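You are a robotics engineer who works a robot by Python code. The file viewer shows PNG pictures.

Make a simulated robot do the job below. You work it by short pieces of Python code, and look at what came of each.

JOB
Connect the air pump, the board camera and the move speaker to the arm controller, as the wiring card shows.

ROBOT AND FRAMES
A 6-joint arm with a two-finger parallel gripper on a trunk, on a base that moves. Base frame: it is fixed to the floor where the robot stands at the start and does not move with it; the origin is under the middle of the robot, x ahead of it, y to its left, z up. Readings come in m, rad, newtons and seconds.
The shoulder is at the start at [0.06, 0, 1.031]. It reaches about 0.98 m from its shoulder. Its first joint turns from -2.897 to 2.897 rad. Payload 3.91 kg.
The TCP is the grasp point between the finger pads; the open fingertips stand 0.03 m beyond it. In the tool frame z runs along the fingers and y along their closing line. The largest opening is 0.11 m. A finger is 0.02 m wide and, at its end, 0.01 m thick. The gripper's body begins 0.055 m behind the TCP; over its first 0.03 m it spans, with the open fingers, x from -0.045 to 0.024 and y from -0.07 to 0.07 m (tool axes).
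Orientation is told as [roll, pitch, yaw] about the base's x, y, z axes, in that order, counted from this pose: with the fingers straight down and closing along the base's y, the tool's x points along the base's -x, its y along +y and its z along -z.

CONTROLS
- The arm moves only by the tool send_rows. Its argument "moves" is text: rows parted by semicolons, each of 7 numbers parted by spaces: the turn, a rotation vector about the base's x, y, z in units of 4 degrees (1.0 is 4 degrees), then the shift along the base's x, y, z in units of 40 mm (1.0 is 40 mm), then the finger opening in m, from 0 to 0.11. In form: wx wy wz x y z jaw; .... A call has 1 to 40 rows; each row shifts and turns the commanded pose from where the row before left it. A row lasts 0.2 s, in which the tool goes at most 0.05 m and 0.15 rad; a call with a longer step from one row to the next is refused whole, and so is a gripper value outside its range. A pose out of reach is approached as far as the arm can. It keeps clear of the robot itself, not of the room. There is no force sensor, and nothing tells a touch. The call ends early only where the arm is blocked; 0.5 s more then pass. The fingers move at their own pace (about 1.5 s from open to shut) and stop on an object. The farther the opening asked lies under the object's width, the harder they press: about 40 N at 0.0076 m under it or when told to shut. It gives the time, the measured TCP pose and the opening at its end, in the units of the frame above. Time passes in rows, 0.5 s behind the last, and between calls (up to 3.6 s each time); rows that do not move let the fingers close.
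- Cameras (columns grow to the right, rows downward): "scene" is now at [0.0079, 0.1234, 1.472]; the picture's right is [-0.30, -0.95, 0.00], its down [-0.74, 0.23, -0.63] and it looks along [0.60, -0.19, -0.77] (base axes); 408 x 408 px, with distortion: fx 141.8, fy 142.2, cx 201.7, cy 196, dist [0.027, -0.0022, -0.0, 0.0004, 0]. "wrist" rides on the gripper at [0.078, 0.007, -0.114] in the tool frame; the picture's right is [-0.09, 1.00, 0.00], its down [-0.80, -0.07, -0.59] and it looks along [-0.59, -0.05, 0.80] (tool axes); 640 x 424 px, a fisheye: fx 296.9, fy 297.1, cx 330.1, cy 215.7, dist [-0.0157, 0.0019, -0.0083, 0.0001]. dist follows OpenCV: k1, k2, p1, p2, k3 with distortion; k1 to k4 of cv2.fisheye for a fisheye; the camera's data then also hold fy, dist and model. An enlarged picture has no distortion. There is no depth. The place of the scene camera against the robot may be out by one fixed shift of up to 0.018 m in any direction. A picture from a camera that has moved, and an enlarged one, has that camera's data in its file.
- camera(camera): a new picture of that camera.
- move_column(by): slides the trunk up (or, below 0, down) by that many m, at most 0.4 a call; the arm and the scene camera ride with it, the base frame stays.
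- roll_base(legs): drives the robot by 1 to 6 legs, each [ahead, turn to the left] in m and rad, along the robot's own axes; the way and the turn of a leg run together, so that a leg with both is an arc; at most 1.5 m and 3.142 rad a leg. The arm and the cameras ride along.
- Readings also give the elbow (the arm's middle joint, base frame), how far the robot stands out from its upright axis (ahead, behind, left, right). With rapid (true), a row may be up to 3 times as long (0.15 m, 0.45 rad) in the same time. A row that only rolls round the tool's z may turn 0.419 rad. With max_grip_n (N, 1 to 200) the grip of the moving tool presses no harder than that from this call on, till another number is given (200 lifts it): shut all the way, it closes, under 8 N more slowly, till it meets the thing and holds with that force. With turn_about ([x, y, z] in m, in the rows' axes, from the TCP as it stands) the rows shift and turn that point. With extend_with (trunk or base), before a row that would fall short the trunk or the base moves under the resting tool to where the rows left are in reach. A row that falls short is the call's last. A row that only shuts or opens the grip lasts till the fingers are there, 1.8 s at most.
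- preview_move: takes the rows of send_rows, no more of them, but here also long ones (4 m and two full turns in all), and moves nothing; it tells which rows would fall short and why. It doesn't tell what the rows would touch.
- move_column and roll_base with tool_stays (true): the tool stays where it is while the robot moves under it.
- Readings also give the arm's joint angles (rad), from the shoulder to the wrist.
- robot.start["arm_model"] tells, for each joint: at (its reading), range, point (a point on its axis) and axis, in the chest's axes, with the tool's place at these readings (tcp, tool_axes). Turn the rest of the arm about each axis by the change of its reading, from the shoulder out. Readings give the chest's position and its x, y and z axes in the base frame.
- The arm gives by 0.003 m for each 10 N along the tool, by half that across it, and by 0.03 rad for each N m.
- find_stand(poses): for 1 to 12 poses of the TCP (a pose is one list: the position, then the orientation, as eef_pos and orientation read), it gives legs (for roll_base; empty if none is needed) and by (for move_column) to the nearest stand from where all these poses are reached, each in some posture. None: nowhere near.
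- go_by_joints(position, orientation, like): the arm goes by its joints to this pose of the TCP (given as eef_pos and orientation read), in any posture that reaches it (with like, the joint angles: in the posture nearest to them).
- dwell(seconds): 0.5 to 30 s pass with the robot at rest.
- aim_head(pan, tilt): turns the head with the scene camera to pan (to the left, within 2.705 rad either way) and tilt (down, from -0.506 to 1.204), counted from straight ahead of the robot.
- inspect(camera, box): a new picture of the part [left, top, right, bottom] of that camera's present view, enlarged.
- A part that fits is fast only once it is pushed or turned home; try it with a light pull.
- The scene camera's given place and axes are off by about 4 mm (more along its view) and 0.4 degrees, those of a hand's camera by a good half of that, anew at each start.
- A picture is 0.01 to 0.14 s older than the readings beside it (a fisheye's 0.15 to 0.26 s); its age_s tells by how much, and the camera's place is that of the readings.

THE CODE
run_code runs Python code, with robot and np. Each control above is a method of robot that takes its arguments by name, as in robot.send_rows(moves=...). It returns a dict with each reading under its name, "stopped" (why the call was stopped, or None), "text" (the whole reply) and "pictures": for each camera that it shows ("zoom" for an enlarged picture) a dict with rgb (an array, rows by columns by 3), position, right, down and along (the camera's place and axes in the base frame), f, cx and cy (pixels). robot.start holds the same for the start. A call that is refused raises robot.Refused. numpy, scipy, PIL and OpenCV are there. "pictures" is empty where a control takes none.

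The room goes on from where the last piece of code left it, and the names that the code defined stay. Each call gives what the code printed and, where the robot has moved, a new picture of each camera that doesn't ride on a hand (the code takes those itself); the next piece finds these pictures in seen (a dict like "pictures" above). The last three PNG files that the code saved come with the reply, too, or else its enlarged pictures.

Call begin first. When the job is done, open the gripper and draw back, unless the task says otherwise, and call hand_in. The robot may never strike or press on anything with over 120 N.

Request:
begin()

```text
The code runs in /workdir/runs/start0.
time: 0.0
eef_pos: [0.1488, 0.4298, 1.1829]
orientation: [0.0, 0.0, -0.001]
opening: 0.1099
joint angles: [-1.365, 0.079, 0.0, 1.696, 0.0, 1.367, 1.363]
elbow: [0.074, 0.0675, 1.427]
trunk travel left (down, up): [-0.456, 0.154]
robot x, y, heading: [-0.0003, -0.001, -0.002]
stands out: [0.26, 0.26, 0.5, 0.263]
chest position: [-0.0006, 0.0005, 1.0311]
chest axes: [[1.0, 0.0001, 0.0], [-0.0001, 1.0, -0.0001], [0.0, 0.0001, 1.0]]
head pan, tilt: [-0.305, 0.885]
at 0 s; pictures: scene
```

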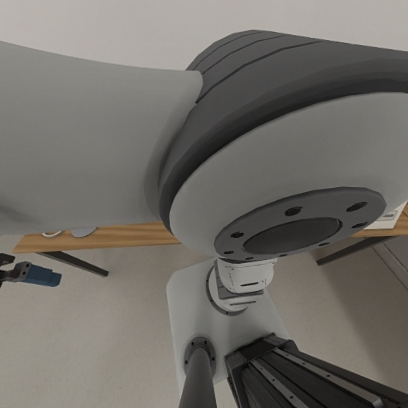

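```python
import numpy as np
from PIL import Image
s=robot.start
for k,v in s.items():
    if k!='pictures': print(k,':',v)
r=robot.camera(camera='wrist')
print(r['text'])
p=r['pictures']['wrist']
print({k:v for k,v in p.items() if k!='rgb'})
Image.fromarray(p['rgb']).save('w.png')
```

```text
stopped : None
text : time: 0.0
eef_pos: [0.1488, 0.4298, 1.1829]
orientation: [0.0, 0.0, -0.001]
opening: 0.1099
joint angles: [-1.365, 0.079, 0.0, 1.696, 0.0, 1.367, 1.363]
elbow: [0.074, 0.0675, 1.427]
trunk travel left (down, up): [-0.456, 0.154]
robot x, y, heading: [-0.0003, -0.001, -0.002]
stands out: [0.26, 0.26, 0.5, 0.263]
chest position: [-0.0006, 0.0005, 1.0311]
chest axes: [[1.0, 0.0001, 0.0], [-0.0001, 1.0, -0.0001], [0.0, 0.0001, 1.0]]
head pan, tilt: [-0.305, 0.885]
time : 0.0
eef_pos : [0.1488, 0.4298, 1.1829]
orientation : [0.0, 0.0, -0.001]
opening : 0.1099
joint angles : [-1.365, 0.079, 0.0, 1.696, 0.0, 1.367, 1.363]
elbow : [0.074, 0.0675, 1.427]
trunk travel left (down, up) : [-0.456, 0.154]
robot x, y, heading : [-0.0003, -0.001, -0.002]
stands out : [0.26, 0.26, 0.5, 0.263]
chest position : [-0.0006, 0.0005, 1.0311]
chest axes : [[1.0, 0.0001, 0.0], [-0.0001, 1.0, -0.0001], [0.0, 0.0001, 1.0]]
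head pan, tilt : [-0.305, 0.885]
arm_model : {'at': [-1.36415, 0.07837, 0.0, 1.69681, 0.0, 1.36642, 1.36397], 'range': [[-2.86234, 2.86234], [-1.46608, 2.05949], [0.0, 0.0], [0.03491, 2.56563], [-2.86234, 2.86234], [-2.00713, 2.00713], [-3.00197, 3.00197]], 'point': [[0.06, -0.0001, -0.1598], [0.06, -0.0001, 0.0002], [0.062, 0.0091, 0.1198], [0.0742, 0.0674, 0.396], [0.0996, 0.1884, 0.409], [0.1501, 0.4295, 0.3579], [0.1501, 0.4295, 0.2879]], 'axis': [[0.0, 0.0001, -1.0], [-0.9787, 0.2052, 0.0], [0.0, 0.0, 0.0], [-0.9787, 0.2052, 0.0], [0.201, 0.9584, -0.2028], [-0.9787, 0.2052, 0.0], [0.0, 0.0001, -1.0]], 'slides': [False, False, False, False, False, False, False], 'tcp': [0.1501, 0.4296, 0.1529], 'tool_axes': [[-1.0, -0.0002, 0.0], [-0.0002, 1.0, 0.0001], [0.0, 0.0001, -1.0]]}
taken
{'position': array([0.0734, 0.436 , 1.2975]), 'right': array([ 8.740e-02,  9.961e-01, -1.000e-04]), 'down': array([ 0.8018, -0.0703,  0.5936]), 'along': array([ 0.5913, -0.052 , -0.8049]), 'f': 296.9, 'cx': 330.1, 'cy': 215.7, 'fy': 297.1, 'dist': array([-0.0157,  0.0019, -0.0083,  0.0001]), 'model': 'fisheye', 'age_s': 0.225}
at 0 s; pictures: w.png
```

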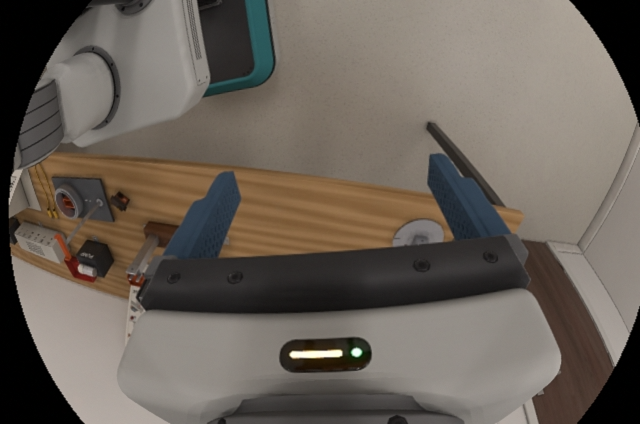

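```python
def save(p,name,scale=1):
    im=Image.fromarray(p['rgb'])
    if scale!=1: im=im.resize((int(im.width*scale),int(im.height*scale)),Image.LANCZOS)
    im.save(name)
r=robot.inspect(camera='wrist',box=[0,110,260,350])
print(r['text'])
p=r['pictures']['zoom']
print({k:v for k,v in p.items() if k!='rgb'}, p['rgb'].shape)
Image.fromarray(p['rgb'][::-1,::-1]).save('z.png')
r=robot.aim_head(pan=0.6,tilt=0.6)
print(r['text'])
save(r['pictures']['scene'],'s.png',2)
```

```text
0.50 times; it has an f, cx and cy of its own
{'position': array([0.0734, 0.436 , 1.2975]), 'right': array([ 8.740e-02,  9.961e-01, -1.000e-04]), 'down': array([ 0.8018, -0.0703,  0.5936]), 'along': array([ 0.5913, -0.052 , -0.8049]), 'f': 149.2, 'cx': 319.8, 'cy': 319.8, 'age_s': 0.225} (640, 640, 3)
time: 1.6
eef_pos: [0.1488, 0.4298, 1.1829]
orientation: [0.0, 0.0, -0.001]
opening: 0.1099
joint angles: [-1.365, 0.079, 0.0, 1.696, 0.0, 1.367, 1.363]
elbow: [0.074, 0.0675, 1.427]
trunk travel left (down, up): [-0.456, 0.154]
robot x, y, heading: [-0.0003, -0.001, -0.002]
stands out: [0.26, 0.26, 0.5, 0.263]
chest position: [-0.0006, 0.0005, 1.0311]
chest axes: [[1.0, 0.0001, 0.0], [-0.0001, 1.0, -0.0001], [0.0, 0.0001, 1.0]]
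head pan, tilt: [0.6, 0.6]
Traceback (most recent call last):
  File "code2", line 13, in <module>
    save(r['pictures']['scene'],'s.png',2)
         ~~~~~~~~~~~~~^^^^^^^^^
KeyError: 'scene'
at 2 s; pictures: scene, z.png
```

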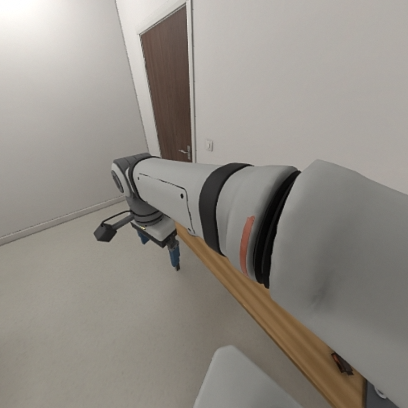

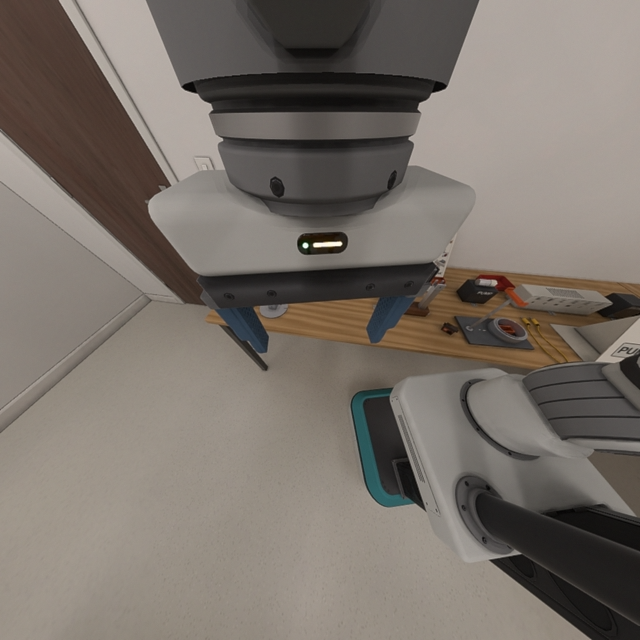

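```python
def cam(c='scene',name=None,scale=1):
    p=robot.camera(camera=c)['pictures'][c]
    if name: save(p,name,scale)
    return p
robot.aim_head(pan=-1.2,tilt=0.6)
p=cam('scene','s1.png',2)
print({k:v for k,v in p.items() if k!='rgb'})
robot.aim_head(pan=-2.4,tilt=0.6)
p=cam('scene','s2.png',2)
robot.aim_head(pan=2.0,tilt=0.6)
p=cam('scene','s3.png',2)
```

```text
{'position': array([-0.0388,  0.0529,  1.4996]), 'right': array([-0.9324, -0.3614,  0.    ]), 'down': array([-0.2043,  0.527 , -0.8249]), 'along': array([ 0.2981, -0.7692, -0.5652]), 'f': 141.8, 'cx': 201.7, 'cy': 196.0, 'fy': 142.2, 'dist': array([ 0.027 , -0.0022, -0.    ,  0.0004,  0.    ]), 'model': 'radial', 'age_s': 0.035}
at 10 s; pictures: scene, s1.png, s2.png, s3.png
```

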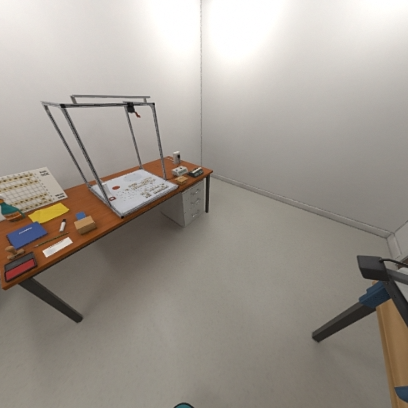

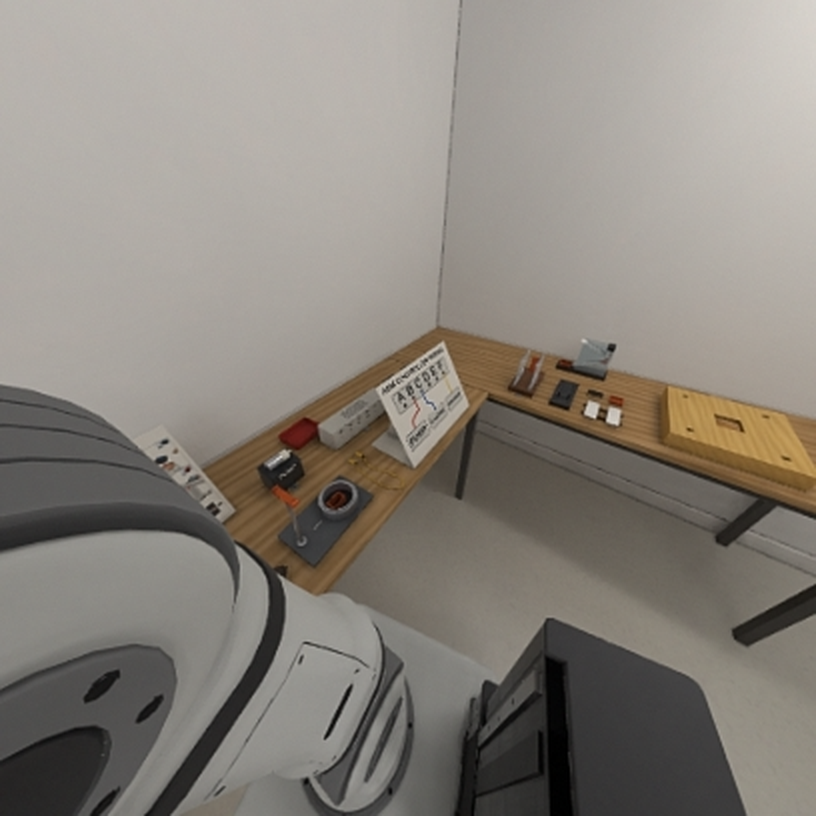

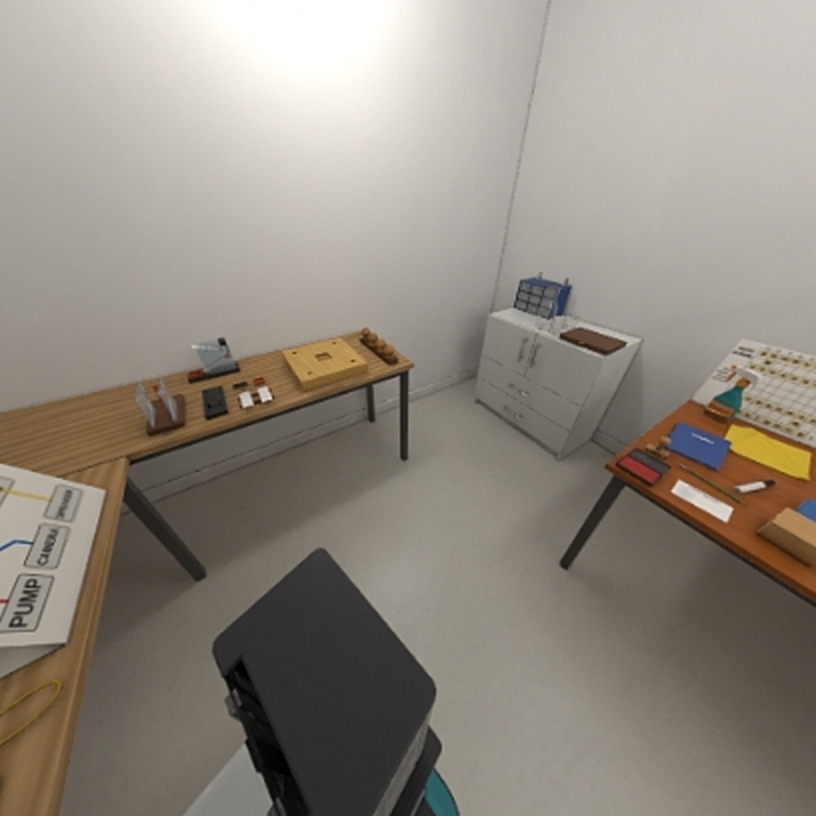

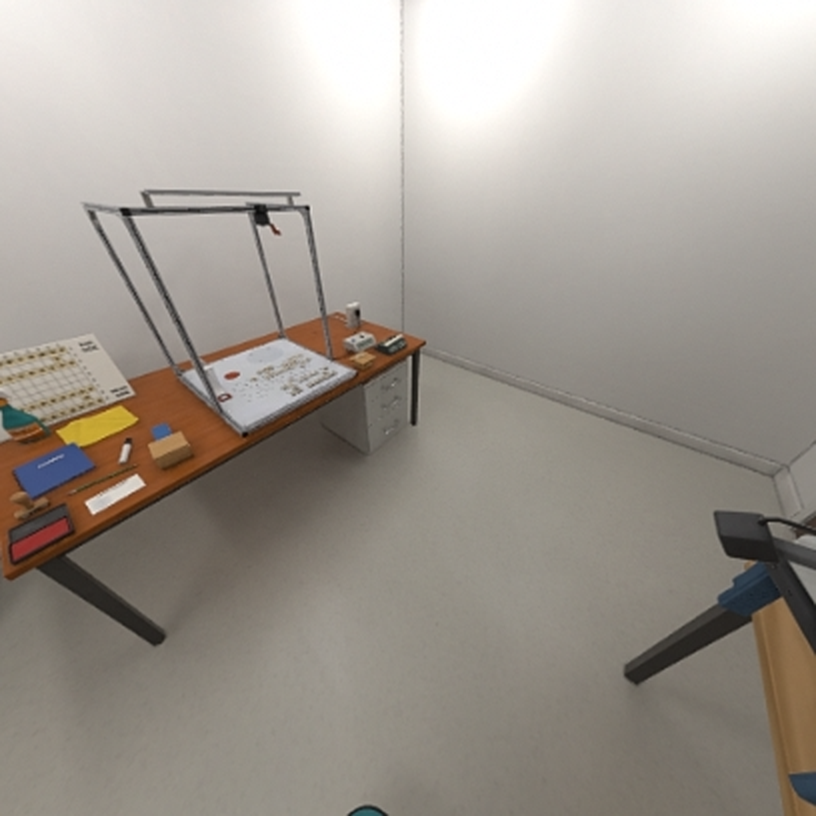

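```python
robot.aim_head(pan=-1.1,tilt=0.7)
p=cam('scene','s1.png',2)
def zoom(c,box,name=None):
    r=robot.inspect(camera=c,box=box)
    p=r['pictures']['zoom']
    print(r['text'],p['rgb'].shape,p['f'],p['cx'],p['cy'])
    if name: save(p,name)
    return p
z=zoom('scene',[190,140,270,220],'z1.png')
z=zoom('scene',[130,160,240,270],'z2.png')
print({k:v for k,v in z.items() if k!='rgb'})
```

```text
5.13 times; it has an f, cx and cy of its own (408, 408, 3) 727.1 60.1 285.1
3.73 times; it has an f, cx and cy of its own (408, 408, 3) 528.3 265.4 134.2
{'position': array([-0.0313,  0.0611,  1.4897]), 'right': array([-0.8914, -0.4532,  0.    ]), 'down': array([-0.2913,  0.5731, -0.766 ]), 'along': array([ 0.3471, -0.6828, -0.6429]), 'f': 528.3, 'cx': 265.4, 'cy': 134.2, 'age_s': 0.028}
at 13 s; pictures: scene, s1.png, z1.png, z2.png
```

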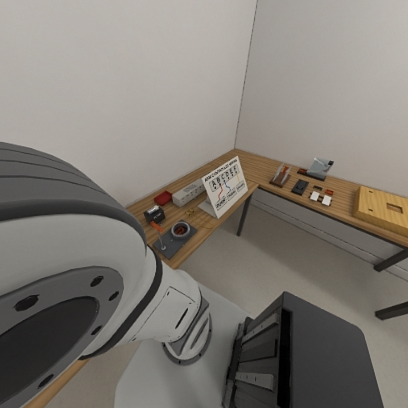

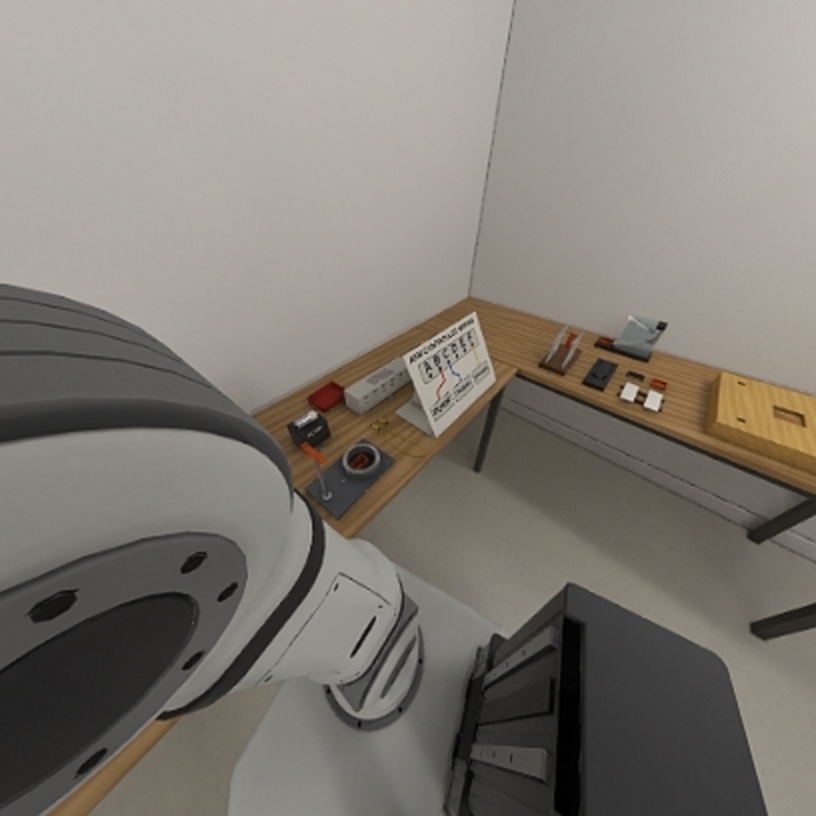

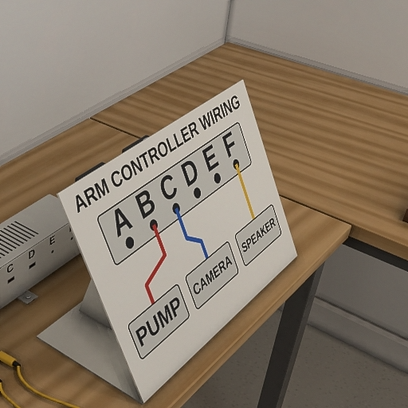

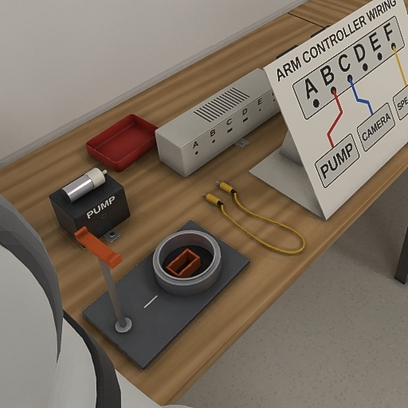

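```python
import cv2
from scipy.spatial.transform import Rotation as Rot
def Rc(p): return np.array([p['right'],p['down'],p['along']]).T
def ray(p,u,v):
    fy=p.get('fy',p['f'])
    K=np.array([[p['f'],0,p['cx']],[0,fy,p['cy']],[0,0,1.]])
    pt=np.array([[[u,v]]],float)
    m=p.get('model')
    if m=='fisheye':
        x=(u-p['cx'])/p['f']; y=(v-p['cy'])/fy
        td=np.hypot(x,y); t=td; k=p['dist']
        for _ in range(20):
            t=td/(1+k[0]*t**2+k[1]*t**4+k[2]*t**6+k[3]*t**8)
        d=np.array([np.sin(t)*x/max(td,1e-9),np.sin(t)*y/max(td,1e-9),np.cos(t)])
    elif m=='radial':
        x,y=cv2.undistortPoints(pt,K,np.array(p['dist']))[0,0]; d=np.array([x,y,1])
    else:
        d=np.array([(u-p['cx'])/p['f'],(v-p['cy'])/fy,1])
    d=Rc(p)@d
    return np.array(p['position']),d/np.linalg.norm(d)
def proj(p,P):
    P=np.asarray(P,float); sh=P.shape[:-1]
    Q=(P.reshape(-1,3)-p['position'])@Rc(p)
    fy=p.get('fy',p['f']); m=p.get('model')
    if m=='fisheye':
        r=np.hypot(Q[:,0],Q[:,1])+1e-12; t=np.arctan2(r,Q[:,2]); k=p['dist']
        td=t*(1+k[0]*t**2+k[1]*t**4+k[2]*t**6+k[3]*t**8)
        x=td*Q[:,0]/r; y=td*Q[:,1]/r
        bad=t>1.35
    else:
        bad=Q[:,2]<1e-3
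        x=Q[:,0]/np.maximum(Q[:,2],1e-3); y=Q[:,1]/np.maximum(Q[:,2],1e-3)
        if m=='radial':
            k=p['dist']; r2=x*x+y*y; bad|=r2>5; c=1+k[0]*r2+k[1]*r2*r2+k[4]*r2**3
            x,y=x*c+2*k[2]*x*y+k[3]*(r2+2*x*x), y*c+k[2]*(r2+2*y*y)+2*k[3]*x*y
    uv=np.stack([p['f']*x+p['cx'],fy*y+p['cy']],-1); uv[bad]=-1e4
    return uv.reshape(sh+(2,))
def onz(p,u,v,z):
    o,d=ray(p,u,v); return o+d*(z-o[2])/d[2]
def tri(obs):
    A=np.zeros((3,3));b=np.zeros(3);R=[]
    for p,u,v in obs:
        o,d=ray(p,u,v); M=np.eye(3)-np.outer(d,d); A+=M;b+=M@o;R.append((o,M))
    X=np.linalg.solve(A,b)
    return X,[round(float(np.linalg.norm(M@(X-o))),4) for o,M in R]
def ortho(p,z,xr,yr,res,name=None,grid=0.1):
    # up = +x, left = +y
    xs=np.arange(xr[1],xr[0],-res); ys=np.arange(yr[1],yr[0],-res)
    X,Y=np.meshgrid(xs,ys,indexing='ij')
    uv=proj(p,np.stack([X,Y,np.full_like(X,z)],-1)).astype(np.float32)
    im=cv2.remap(p['rgb'],uv[...,0],uv[...,1],cv2.INTER_CUBIC)
    im=np.ascontiguousarray(im)
    if grid:
        for x in np.arange(np.ceil(xr[0]/grid)*grid,xr[1],grid):
            r=int(round((xr[1]-x)/res)); cv2.line(im,(0,r),(12,r),(0,255,255),1); cv2.putText(im,'%.2f'%x,(14,r+4),0,0.4,(0,255,255),1)
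            for y in np.arange(np.ceil(yr[0]/grid)*grid,yr[1],grid):
                c=int(round((yr[1]-y)/res)); cv2.drawMarker(im,(c,r),(0,255,255),cv2.MARKER_CROSS,5,1)
        for y in np.arange(np.ceil(yr[0]/grid)*grid,yr[1],grid):
            c=int(round((yr[1]-y)/res)); cv2.putText(im,'%.2f'%y,(c-18,12),0,0.4,(0,255,255),1)
    if name: Image.fromarray(im).save(name)
    return im
S1=p
ortho(S1,0.75,(-0.6,1.0),(-1.6,0.2),0.002,'o1.png',0.2)
W0=cam('wrist')
ortho(W0,0.75,(-0.6,1.0),(-1.0,0.9),0.002,'o2.png',0.2)
```

```text
at 13 s; pictures: o1.png, o2.png
```

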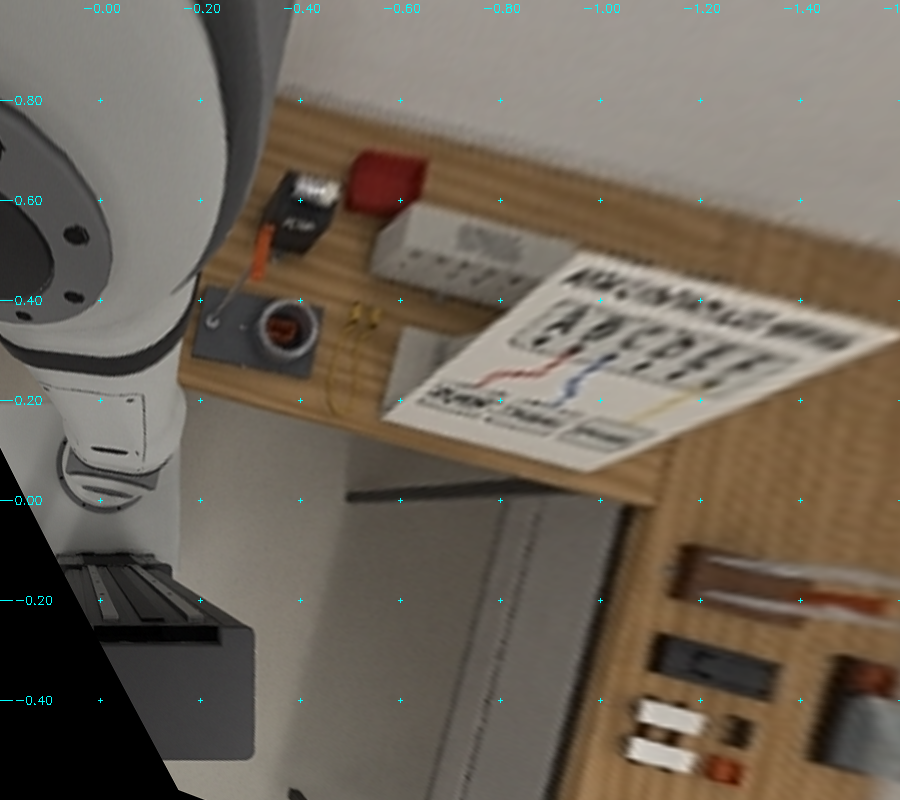

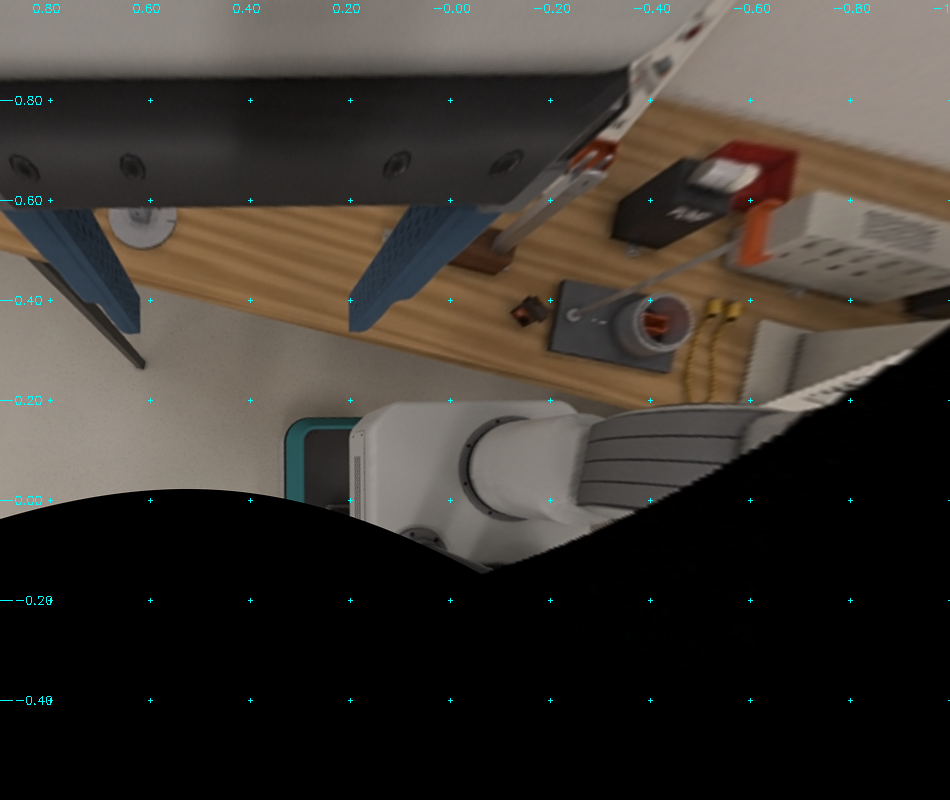

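```python
R0=np.diag([-1.,1,-1])
def rpy2R(o): return Rot.from_euler('xyz',o).as_matrix()@R0
def R2rpy(R): return Rot.from_matrix(R@R0.T).as_euler('xyz')
class St: pass
st=St(); st.r=robot.start; st.jaw=0.11
def upd(r):
    st.r=r; st.p=np.array(r['eef_pos']); st.R=rpy2R(r['orientation']); return r
upd(robot.start)
def brief(r):
    print('t',r['time'],'pos',r['eef_pos'],'rpy',r['orientation'],'open',r['opening'],'q',r['joint angles'],'stopped',r['stopped'])
def mkrows(p0,Ra,p1,Rb,jaw,vs=0.04,ws=0.12):
    d=np.array(p1)-p0; w=Rot.from_matrix(Rb@Ra.T).as_rotvec()
    n=max(1,int(np.ceil(max(np.linalg.norm(d)/vs,np.linalg.norm(w)/ws)-1e-9)))
    return [list(w/n/np.radians(4))+list(d/n/0.04)+[jaw]]*n
def fmt(rows): return '; '.join(' '.join('%.5f'%x for x in r) for r in rows)
def send(rows,**kw):
    for i in range(0,len(rows),40):
        r=upd(robot.send_rows(moves=fmt(rows[i:i+40]),**kw))
        if r['stopped']: break
    return r
r=upd(robot.move_column(by=0.12)); brief(r)
rows=[];p=st.p.copy();R=st.R.copy()
for ang,rad,yaw in [(0.8,0.44,0),(0.3,0.44,-0.1),(-0.2,0.44,-0.2),(-0.7,0.5,-0.26),(-1.1,0.58,-0.26)]:
    p1=np.array([0.06+rad*np.cos(ang),rad*np.sin(ang),1.30]);R1=rpy2R([0,0,yaw])
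    rows+=mkrows(p,R,p1,R1,0.11); p,R=p1,R1
print(len(rows),p)
print(robot.preview_move(moves=fmt(rows))['text'])
```

```text
t 14.5 pos [0.1511, 0.4308, 1.3029] rpy [0.0, 0.0, -0.001] open 0.1099 q [-1.365, 0.079, 0.0, 1.691, 0.0, 1.372, 1.365] stopped None
31 [ 0.32308575 -0.51690027  1.3       ]
every row is in reach
at 15 s; pictures: scene
```

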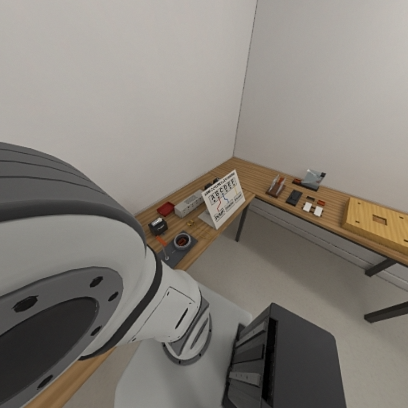

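```python
r=send(rows); brief(r)
def wsave(p,name,scale=1.5):
    im=Image.fromarray(p['rgb'][::-1,::-1]); im=im.resize((int(im.width*scale),int(im.height*scale)),Image.LANCZOS); im.save(name)
W1=cam('wrist'); wsave(W1,'w.png')
robot.aim_head(pan=-0.4,tilt=0.8)
S2=cam('scene','s.png',2)
```

```text
t 21.2 pos [0.3233, -0.5199, 1.302] rpy [-0.002, 0.001, -0.255] open 0.1099 q [1.103, 0.457, 0.0, 1.173, 0.0, 1.51, -0.848] stopped None
at 23 s; pictures: scene, w.png, s.png
```

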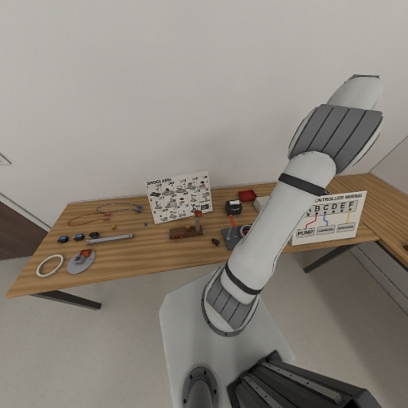

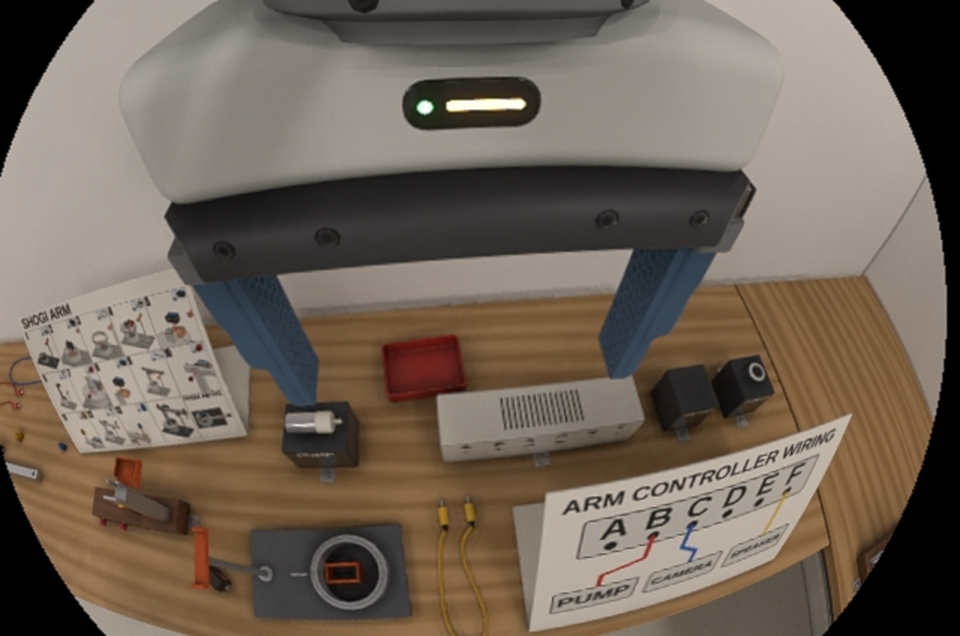

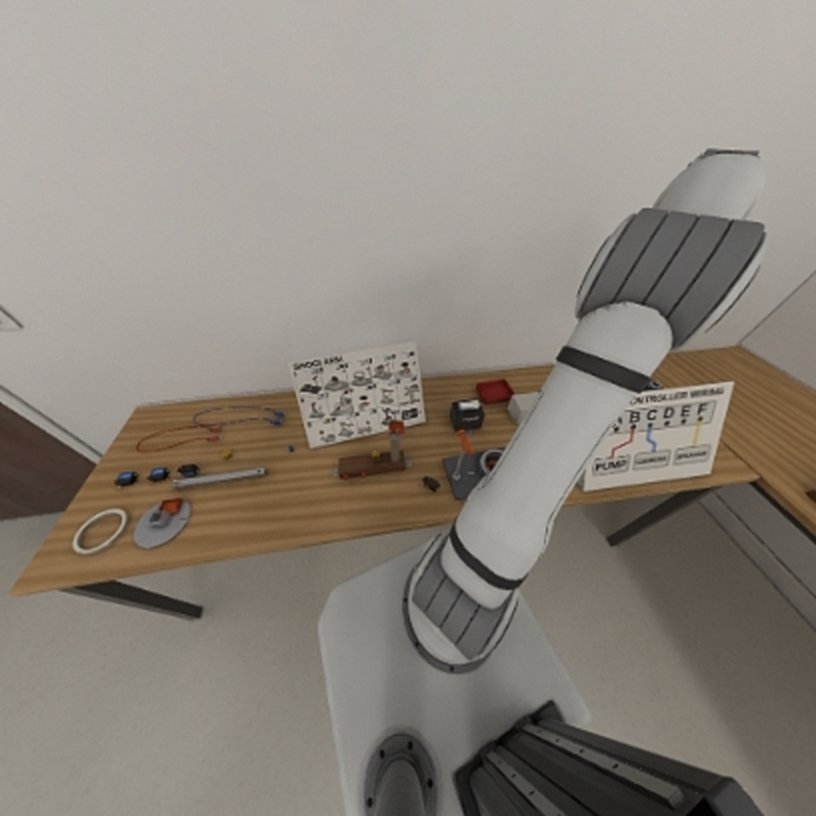

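```python
def wzoom(box,name=None,flip=True):
    # box in raw wrist px
    r=robot.inspect(camera='wrist',box=[int(b) for b in box]); p=r['pictures']['zoom']
    print(r['text'],p['rgb'].shape,p['f'],p['cx'],p['cy'])
    if name: Image.fromarray(p['rgb'][::-1,::-1] if flip else p['rgb']).save(name)
    return p
def f2raw(u,v,s=1.5): return 640-u/s,424-v/s
Za=zoom('scene',[62,180,152,250],'z1.png')
u,v=f2raw(540,440); Zb=wzoom([u-75,v-60,u+75,v+60],'z2.png')
u,v=f2raw(710,400); Zc=wzoom([u-50,v-50,u+50,v+50],'z3.png')
```

```text
4.67 times; it has an f, cx and cy of its own (408, 408, 3) 662.6 638.8 116.1
3.66 times; it has an f, cx and cy of its own (640, 640, 3) 1087.7 539.9 681.5
3.93 times; it has an f, cx and cy of its own (640, 640, 3) 1168.2 1113.5 620.3
at 23 s; pictures: z1.png, z2.png, z3.png
```

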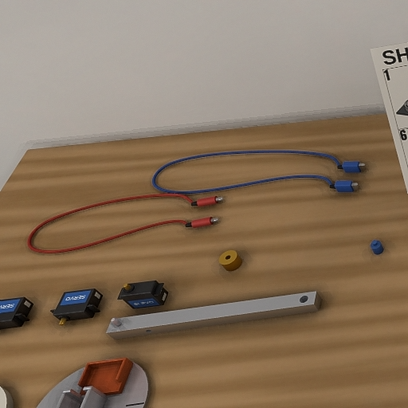

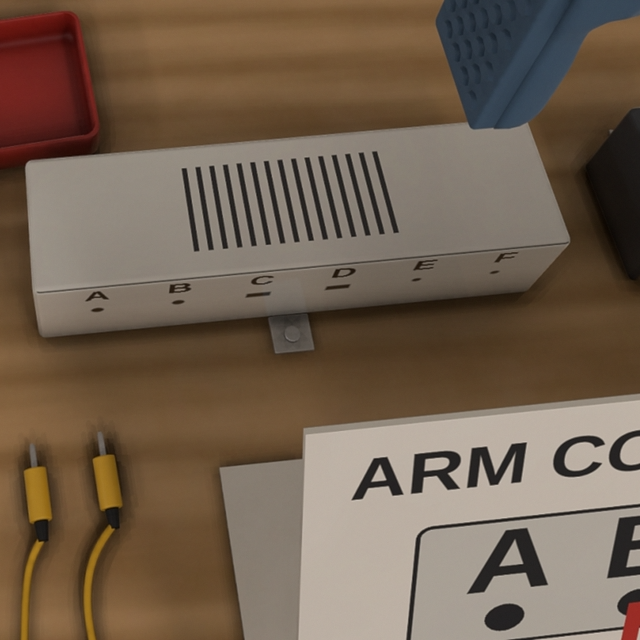

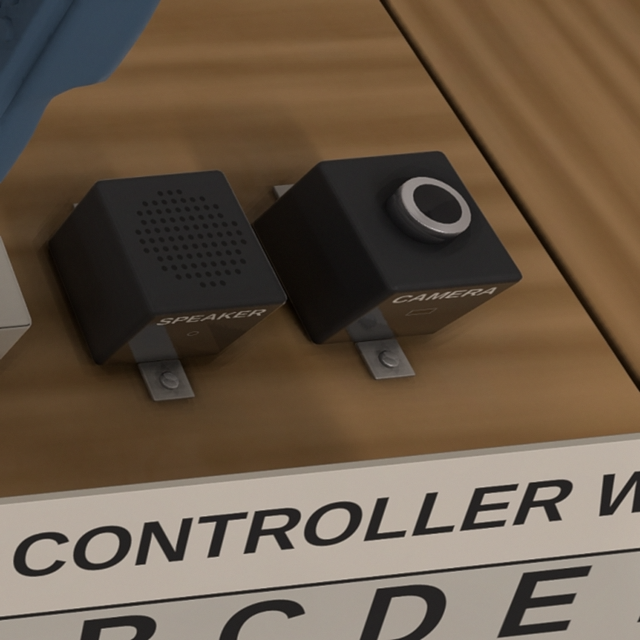

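```python
st.cp=np.array([0.32308575,-0.51690027,1.3])+0; st.cR=rpy2R([0,0,-0.26])
def goto(p=None,R=None,jaw=None,vs=0.04,ws=0.12,show=True,pad=0,**kw):
    p=st.cp if p is None else np.array(p,float); R=st.cR if R is None else R
    if jaw is not None: st.jaw=jaw
    rows=mkrows(st.cp,st.cR,p,R,st.jaw,vs,ws)+[[0]*6+[st.jaw]]*pad
    r=send(rows,**kw); st.cp=p.copy(); st.cR=R.copy()
    if r['stopped']: print('STOPPED',r['stopped']); st.cp=st.p.copy(); st.cR=st.R.copy()
    if show: brief(r)
    return r
ortho(W1,0.76,(0.05,0.8),(-1.2,-0.1),0.00125,'o1.png',0.1)
goto([0.27,-0.70,1.25],pad=2)
W2=cam('wrist'); wsave(W2,'w.png')
ortho(W2,0.76,(0.05,0.8),(-1.2,-0.1),0.00125,'o2.png',0.1)
```

```text
t 24.1 pos [0.2767, -0.6727, 1.2584] rpy [0.0, 0.001, -0.255] open 0.1099 q [1.26, 1.066, 0.0, 0.183, 0.0, 1.892, -1.004] stopped None
at 24 s; pictures: scene, o1.png, w.png, o2.png
```

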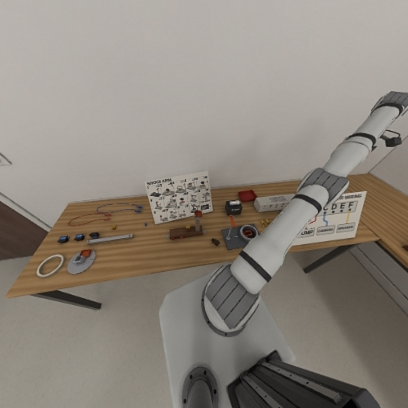

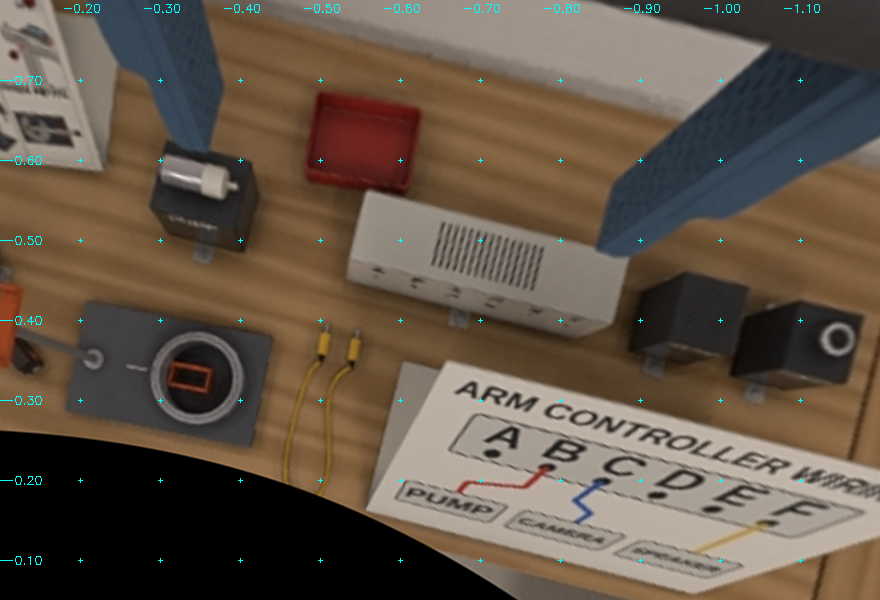

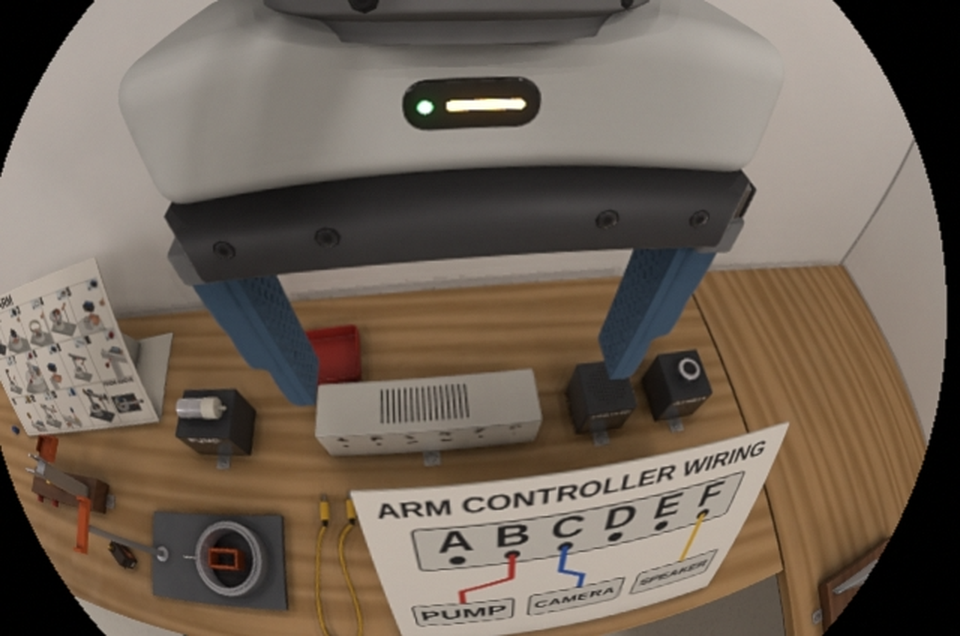

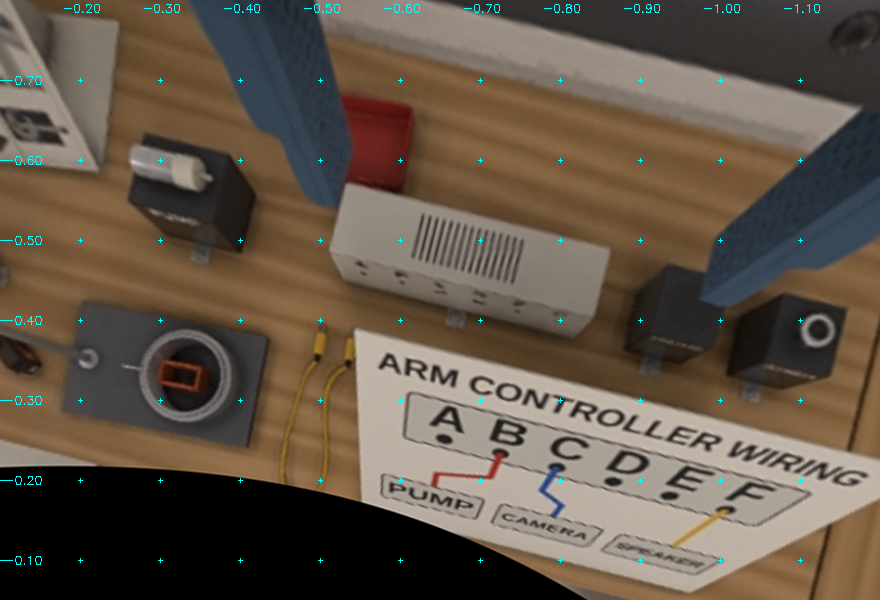

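```python
print(st.r['text'])
def fw(p,u,v,s=1.5): return (p,639.5-(u+0.5)/s,423.5-(v+0.5)/s)
TH=-0.255
A_=np.array([np.cos(TH),np.sin(TH),0]);L_=np.array([-np.sin(TH),np.cos(TH),0]);Z_=np.array([0,0,1.])
def tf(P): P=np.array(P); return np.array([P@A_,P@L_,P[2]])
def ft(a,l,z): return a*A_+l*L_+z*Z_
np.set_printoptions(precision=4,suppress=True,linewidth=160)
pts={'card TL':((546,492),(351,491)),'card TR':((852,414),(789,422)),'ctl screw':((542,459),(432,458)),'pump screw':((328,474),(223,462)),
'spk screw':((684,433),(600,437)),'cam screw':((742,420),(677,425)),'ctl BL':((444,462),(331,456)),'ctl TFL':((441,445),(315,433)),'ctl TFR':((644,420),(541,416)),'ctl TBL':((437,394),(317,384)),'plug1':((444,515),(324,511)),'base BR':((410,616),(288,609))}
for k,(a,b) in pts.items():
    X,e=tri([fw(W1,*a),fw(W2,*b)]); print(k,X,tf(X),e)
for k,a in {'card BL':(531,630),'foot back L':(513,507)}.items():
    X=onz(*fw(W1,*a),0.77); print(k,tf(X))
for k,a in {'red1':(205,203),'red2':(200,223),'blue1':(350,167),'blue2':(344,186),'red loop':(30,243),'blue loop':(153,180)}.items():
    X=onz(Za,*a,0.775); print(k,tf(X))
```

```text
time: 24.1
eef_pos: [0.2767, -0.6727, 1.2584]
orientation: [0.0, 0.001, -0.255]
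opening: 0.1099
joint angles: [1.26, 1.066, 0.0, 0.183, 0.0, 1.892, -1.004]
elbow: [0.1749, -0.3503, 1.3112]
out of reach, approached as far as the arm can: row 5 (row 5: the arm is stretched; short by 0.029 m and 0.0 rad)
joints allow a turn about the tool's z of: [4.014, -1.92]
trunk travel left (down, up): [-0.576, 0.034]
robot x, y, heading: [-0.0003, -0.001, -0.002]
stands out: [0.326, 0.26, 0.263, 0.744]
chest position: [-0.0005, 0.0002, 1.1502]
chest axes: [[1.0, 0.0001, 0.0001], [-0.0001, 1.0, -0.0004], [-0.0001, 0.0004, 1.0]]
head pan, tilt: [-0.401, 0.801]
card TL [ 0.3089 -0.5904  1.029 ] [ 0.4479 -0.4934  1.029 ] [0.0008, 0.0008]
card TR [ 0.2066 -0.9798  1.0399] [ 0.447  -0.896   1.0399] [0.0002, 0.0002]
ctl screw [ 0.3972 -0.6694  0.7778] [ 0.5532 -0.5476  0.7778] [0.0006, 0.0006]
pump screw [ 0.4777 -0.3577  0.7744] [ 0.5525 -0.2257  0.7744] [0.0013, 0.0013]
spk screw [ 0.3373 -0.8987  0.792 ] [ 0.5531 -0.7845  0.792 ] [0.0006, 0.0006]
cam screw [ 0.3064 -1.0297  0.7788] [ 0.5563 -0.9192  0.7788] [0.0012, 0.0012]
ctl BL [ 0.4448 -0.5316  0.7732] [ 0.5645 -0.4022  0.7732] [0.0011, 0.0011]
ctl TFL [ 0.4479 -0.5317  0.8506] [ 0.5675 -0.4015  0.8506] [0.0015, 0.0015]
ctl TFR [ 0.3762 -0.8118  0.8529] [ 0.5688 -0.6907  0.8529] [0.0022, 0.0022]
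ctl TBL [ 0.5177 -0.5491  0.8549] [ 0.6394 -0.4007  0.8549] [0.0008, 0.0008]
plug1 [ 0.3656 -0.505   0.7824] [ 0.4812 -0.3965  0.7824] [0.0014, 0.0014]
base BR [ 0.2413 -0.412   0.7656] [ 0.3375 -0.3378  0.7656] [0.0002, 0.0002]
card BL [ 0.3007 -0.4995  0.77  ]
foot back L [ 0.4872 -0.4959  0.77  ]
red1 [0.6838 0.6804 0.775 ]
red2 [0.6459 0.6765 0.775 ]
blue1 [0.7253 0.4715 0.775 ]
blue2 [0.6867 0.4748 0.775 ]
red loop [0.6451 0.9108 0.775 ]
blue loop [0.7433 0.7754 0.775 ]
at 24 s; pictures: none, as the robot has not moved
```

```python
def goto(p=None,R=None,jaw=None,vs=0.04,ws=0.12,show=True,pad=0,**kw):
    p=st.cp if p is None else np.array(p,float); R=st.cR if R is None else R
    if jaw is not None: st.jaw=jaw
    rows=mkrows(st.cp,st.cR,p,R,st.jaw,vs,ws)+[[0]*6+[st.jaw]]*pad
    r=send(rows,**kw); st.cp=p.copy(); st.cR=R.copy()
    bad=r['stopped'] or 'out of reach' in r['text']
    if show: brief(r)
    if bad:
        print('PROBLEM',r['text']); st.cp=st.p.copy(); st.cR=st.R.copy(); raise RuntimeError('short')
    return r
st.cp=st.p.copy()
goto([0.33,-0.45,1.30])
goto([0.45,-0.15,1.33],rpy2R([0,0,0.6]))
goto([0.42,0.0,1.35],rpy2R([0,0,1.3]))
robot.aim_head(pan=-0.25,tilt=0.35)
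H1=cam('scene','s.png',2); H1t=(st.p.copy(),st.R.copy())
```

```text
t 26.1 pos [0.3312, -0.4517, 1.2974] rpy [-0.002, 0.001, -0.255] open 0.1099 q [1.026, 0.3, 0.0, 1.422, -0.002, 1.415, -0.771] stopped None
t 28.4 pos [0.4513, -0.152, 1.3274] rpy [-0.005, 0.0, 0.605] open 0.1099 q [0.368, 0.024, 0.0, 1.695, -0.003, 1.421, -0.972] stopped None
t 30.1 pos [0.4202, -0.0022, 1.3491] rpy [0.004, 0.003, 1.299] open 0.1099 q [0.003, -0.124, 0.0, 1.791, -0.002, 1.477, -1.302] stopped None
at 31 s; pictures: scene, s.png
```

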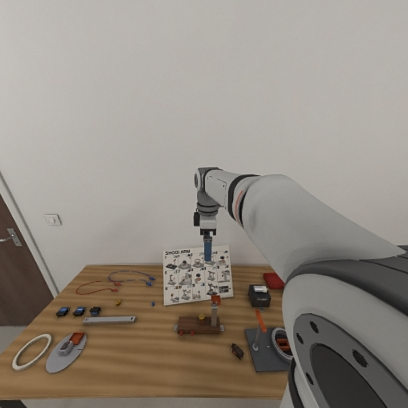

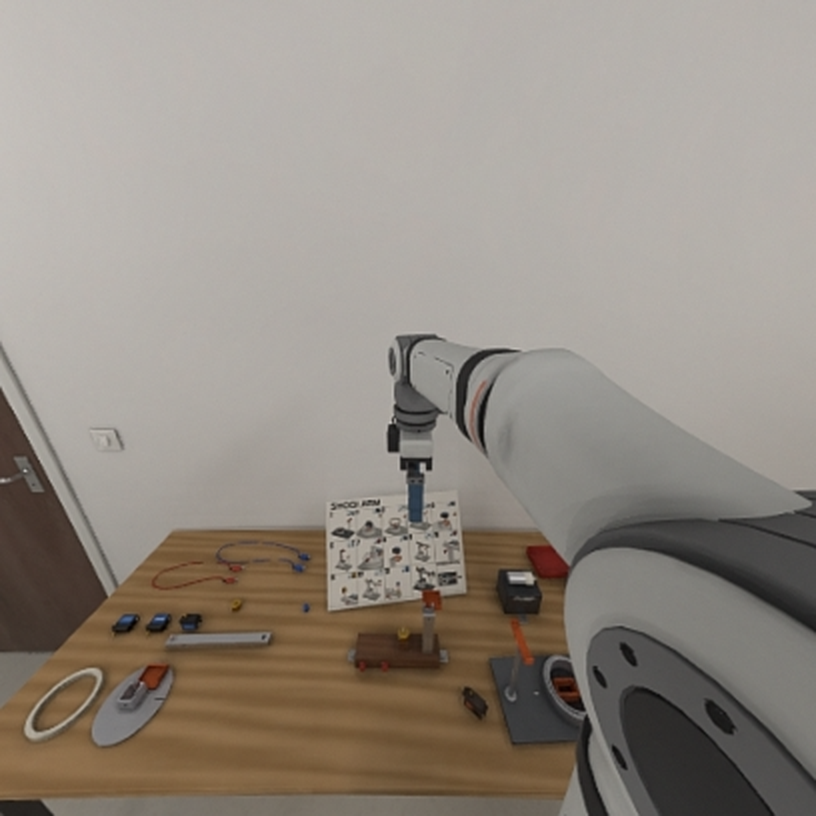

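```python
goto(None,rpy2R([0,0,0]),ws=0.2)
goto([0.42,0.03,1.35],rpy2R([0,0,-1.8]),ws=0.2,pad=2)
H1=zoom('scene',[155,160,245,270],'z1.png'); H1t=(st.p.copy(),st.R.copy())
def toolortho(p,tp,tR,xr=(-0.08,0.16),zr=(-0.28,0.05),y=0,res=0.0004,name=None):
    xs=np.arange(xr[1],xr[0],-res); zs=np.arange(zr[0],zr[1],res)
    Z,X=np.meshgrid(zs,xs,indexing='ij')
    P=np.stack([X,np.full_like(X,y),Z],-1)@tR.T+tp
    uv=proj(p,P).astype(np.float32); im=np.ascontiguousarray(cv2.remap(p['rgb'],uv[...,0],uv[...,1],cv2.INTER_CUBIC))
    for x in np.arange(np.ceil(xr[0]/0.02)*0.02,xr[1],0.02):
        c=int((xr[1]-x)/res); cv2.putText(im,'%d'%round(x*1000),(c-10,12),0,0.4,(255,0,0),1)
        for z in np.arange(np.ceil(zr[0]/0.02)*0.02,zr[1],0.02):
            r=int((z-zr[0])/res); cv2.drawMarker(im,(c,r),(255,0,0),cv2.MARKER_CROSS,5,1); cv2.putText(im,'%d'%round(z*1000),(2,r+4),0,0.4,(255,0,0),1)
    Image.fromarray(im).save(name)
toolortho(H1,*H1t,name='t.png')
```

```text
t 33.1 pos [0.4195, -0.0022, 1.3475] rpy [0.001, 0.002, 0.003] open 0.1099 q [0.007, -0.122, 0.0, 1.792, 0.0, 1.471, -0.009] stopped None
Traceback (most recent call last):
  File "code12", line 3, in <module>
    goto([0.42,0.03,1.35],rpy2R([0,0,-1.8]),ws=0.2,pad=2)
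    ~~~~^^^^^^^^^^^^^^^^^^^^^^^^^^^^^^^^^^^^^^^^^^^^^^^^^
  File "code11", line 6, in goto
    r=send(rows,**kw); st.cp=p.copy(); st.cR=R.copy()
  File "code6", line 19, in send
    r=upd(robot.send_rows(moves=fmt(rows[i:i+40]),**kw))
          ~~~~~~~~~~~~~~~^^^^^^^^^^^^^^^^^^^^^^^^^^^^^^
Refused: row 1 steps farther than a row can; nothing moved
at 33 s; pictures: scene
```

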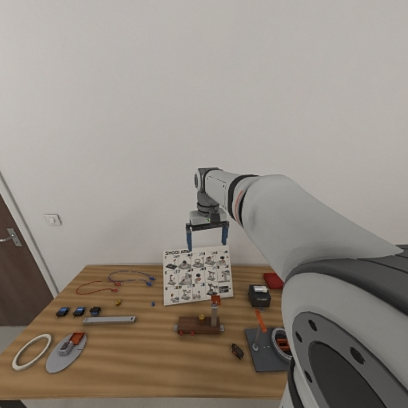

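```python
goto([0.42,0.03,1.35],rpy2R([0,0,-1.8]),pad=2)
H1=zoom('scene',[155,160,245,270],'z1.png'); H1t=(st.p.copy(),st.R.copy())
def toolortho(p,tp,tR,xr=(-0.08,0.16),zr=(-0.28,0.05),y=0,res=0.0004,name=None):
    xs=np.arange(xr[1],xr[0],-res); zs=np.arange(zr[0],zr[1],res)
    Z,X=np.meshgrid(zs,xs,indexing='ij')
    P=np.stack([X,np.full_like(X,y),Z],-1)@tR.T+tp
    uv=proj(p,P).astype(np.float32); im=np.ascontiguousarray(cv2.remap(p['rgb'],uv[...,0],uv[...,1],cv2.INTER_CUBIC))
    for x in np.arange(np.ceil(xr[0]/0.02)*0.02,xr[1],0.02):
        c=int((xr[1]-x)/res); cv2.putText(im,'%d'%round(x*1000),(c-10,12),0,0.4,(255,0,0),1)
        for z in np.arange(np.ceil(zr[0]/0.02)*0.02,zr[1],0.02):
            r=int((z-zr[0])/res); cv2.drawMarker(im,(c,r),(255,0,0),cv2.MARKER_CROSS,5,1); cv2.putText(im,'%d'%round(z*1000),(2,r+4),0,0.4,(255,0,0),1)
    Image.fromarray(im).save(name)
toolortho(H1,*H1t,name='t.png')
```

```text
t 36.6 pos [0.4203, 0.03, 1.3487] rpy [0.002, -0.001, -1.804] open 0.1099 q [-0.08, -0.12, 0.0, 1.791, 0.0, 1.471, 1.885] stopped None
3.74 times; it has an f, cx and cy of its own (408, 408, 3) 530.3 210.4 133.9
at 37 s; pictures: scene, z1.png, t.png
```

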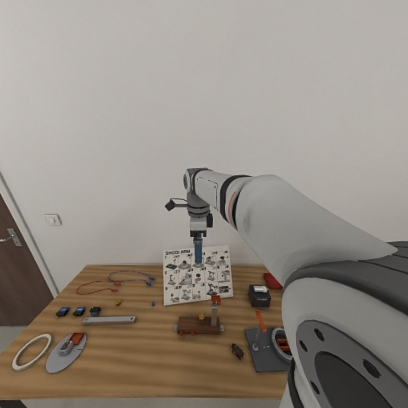

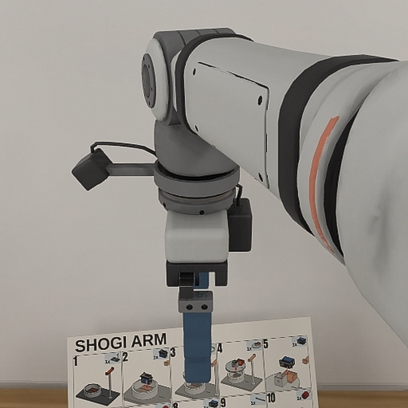

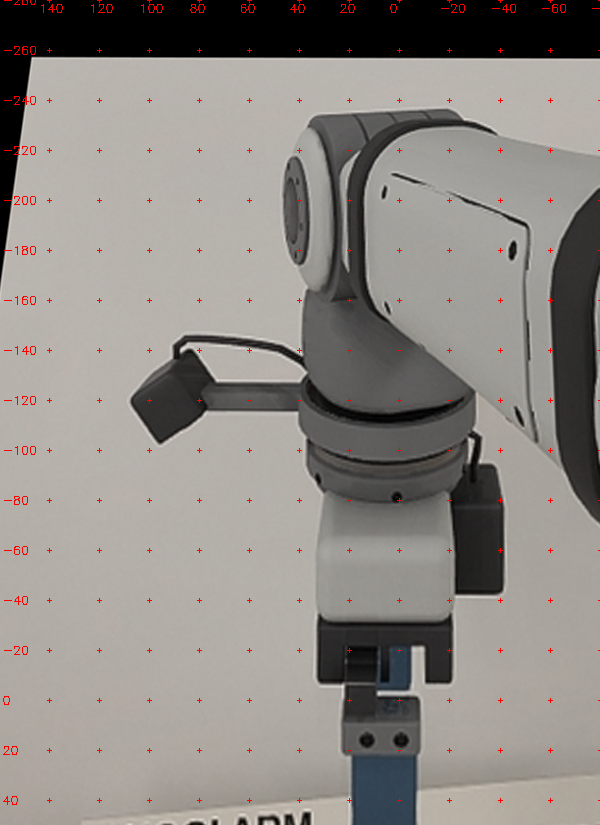

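```python
goto([0.40,0.0,1.33],rpy2R([0,0,0]))
def sync(r):
    upd(r); st.cp=st.p.copy(); st.cR=st.R.copy(); return r
r=sync(robot.roll_base(legs=[[-0.03,0],[0,TH-np.pi/2],[0.56,0],[0,np.pi/2]]))
print(r['text'])
robot.aim_head(pan=0,tilt=0.8)
S3=cam('scene','s.png',2)
```

```text
t 40.0 pos [0.4015, -0.0029, 1.3293] rpy [0.002, -0.002, 0.003] open 0.1099 q [0.007, -0.171, 0.0, 1.892, 0.002, 1.419, -0.01] stopped None
time: 53.3
eef_pos: [0.2147, -0.6616, 1.3284]
orientation: [-0.002, 0.002, -0.277]
opening: 0.1099
joint angles: [0.003, -0.169, 0.0, 1.89, -0.002, 1.422, -0.003]
elbow: [-0.14, -0.5593, 1.5518]
trunk travel left (down, up): [-0.576, 0.034]
robot x, y, heading: [-0.1703, -0.5524, -0.277]
stands out: [0.447, 0.26, 0.263, 0.263]
chest position: [-0.1712, -0.5516, 1.1519]
chest axes: [[0.9622, -0.2724, -0.0003], [0.2724, 0.9622, -0.0001], [0.0003, 0.0, 1.0]]
head pan, tilt: [-0.25, 0.351]
at 55 s; pictures: scene, s.png
```

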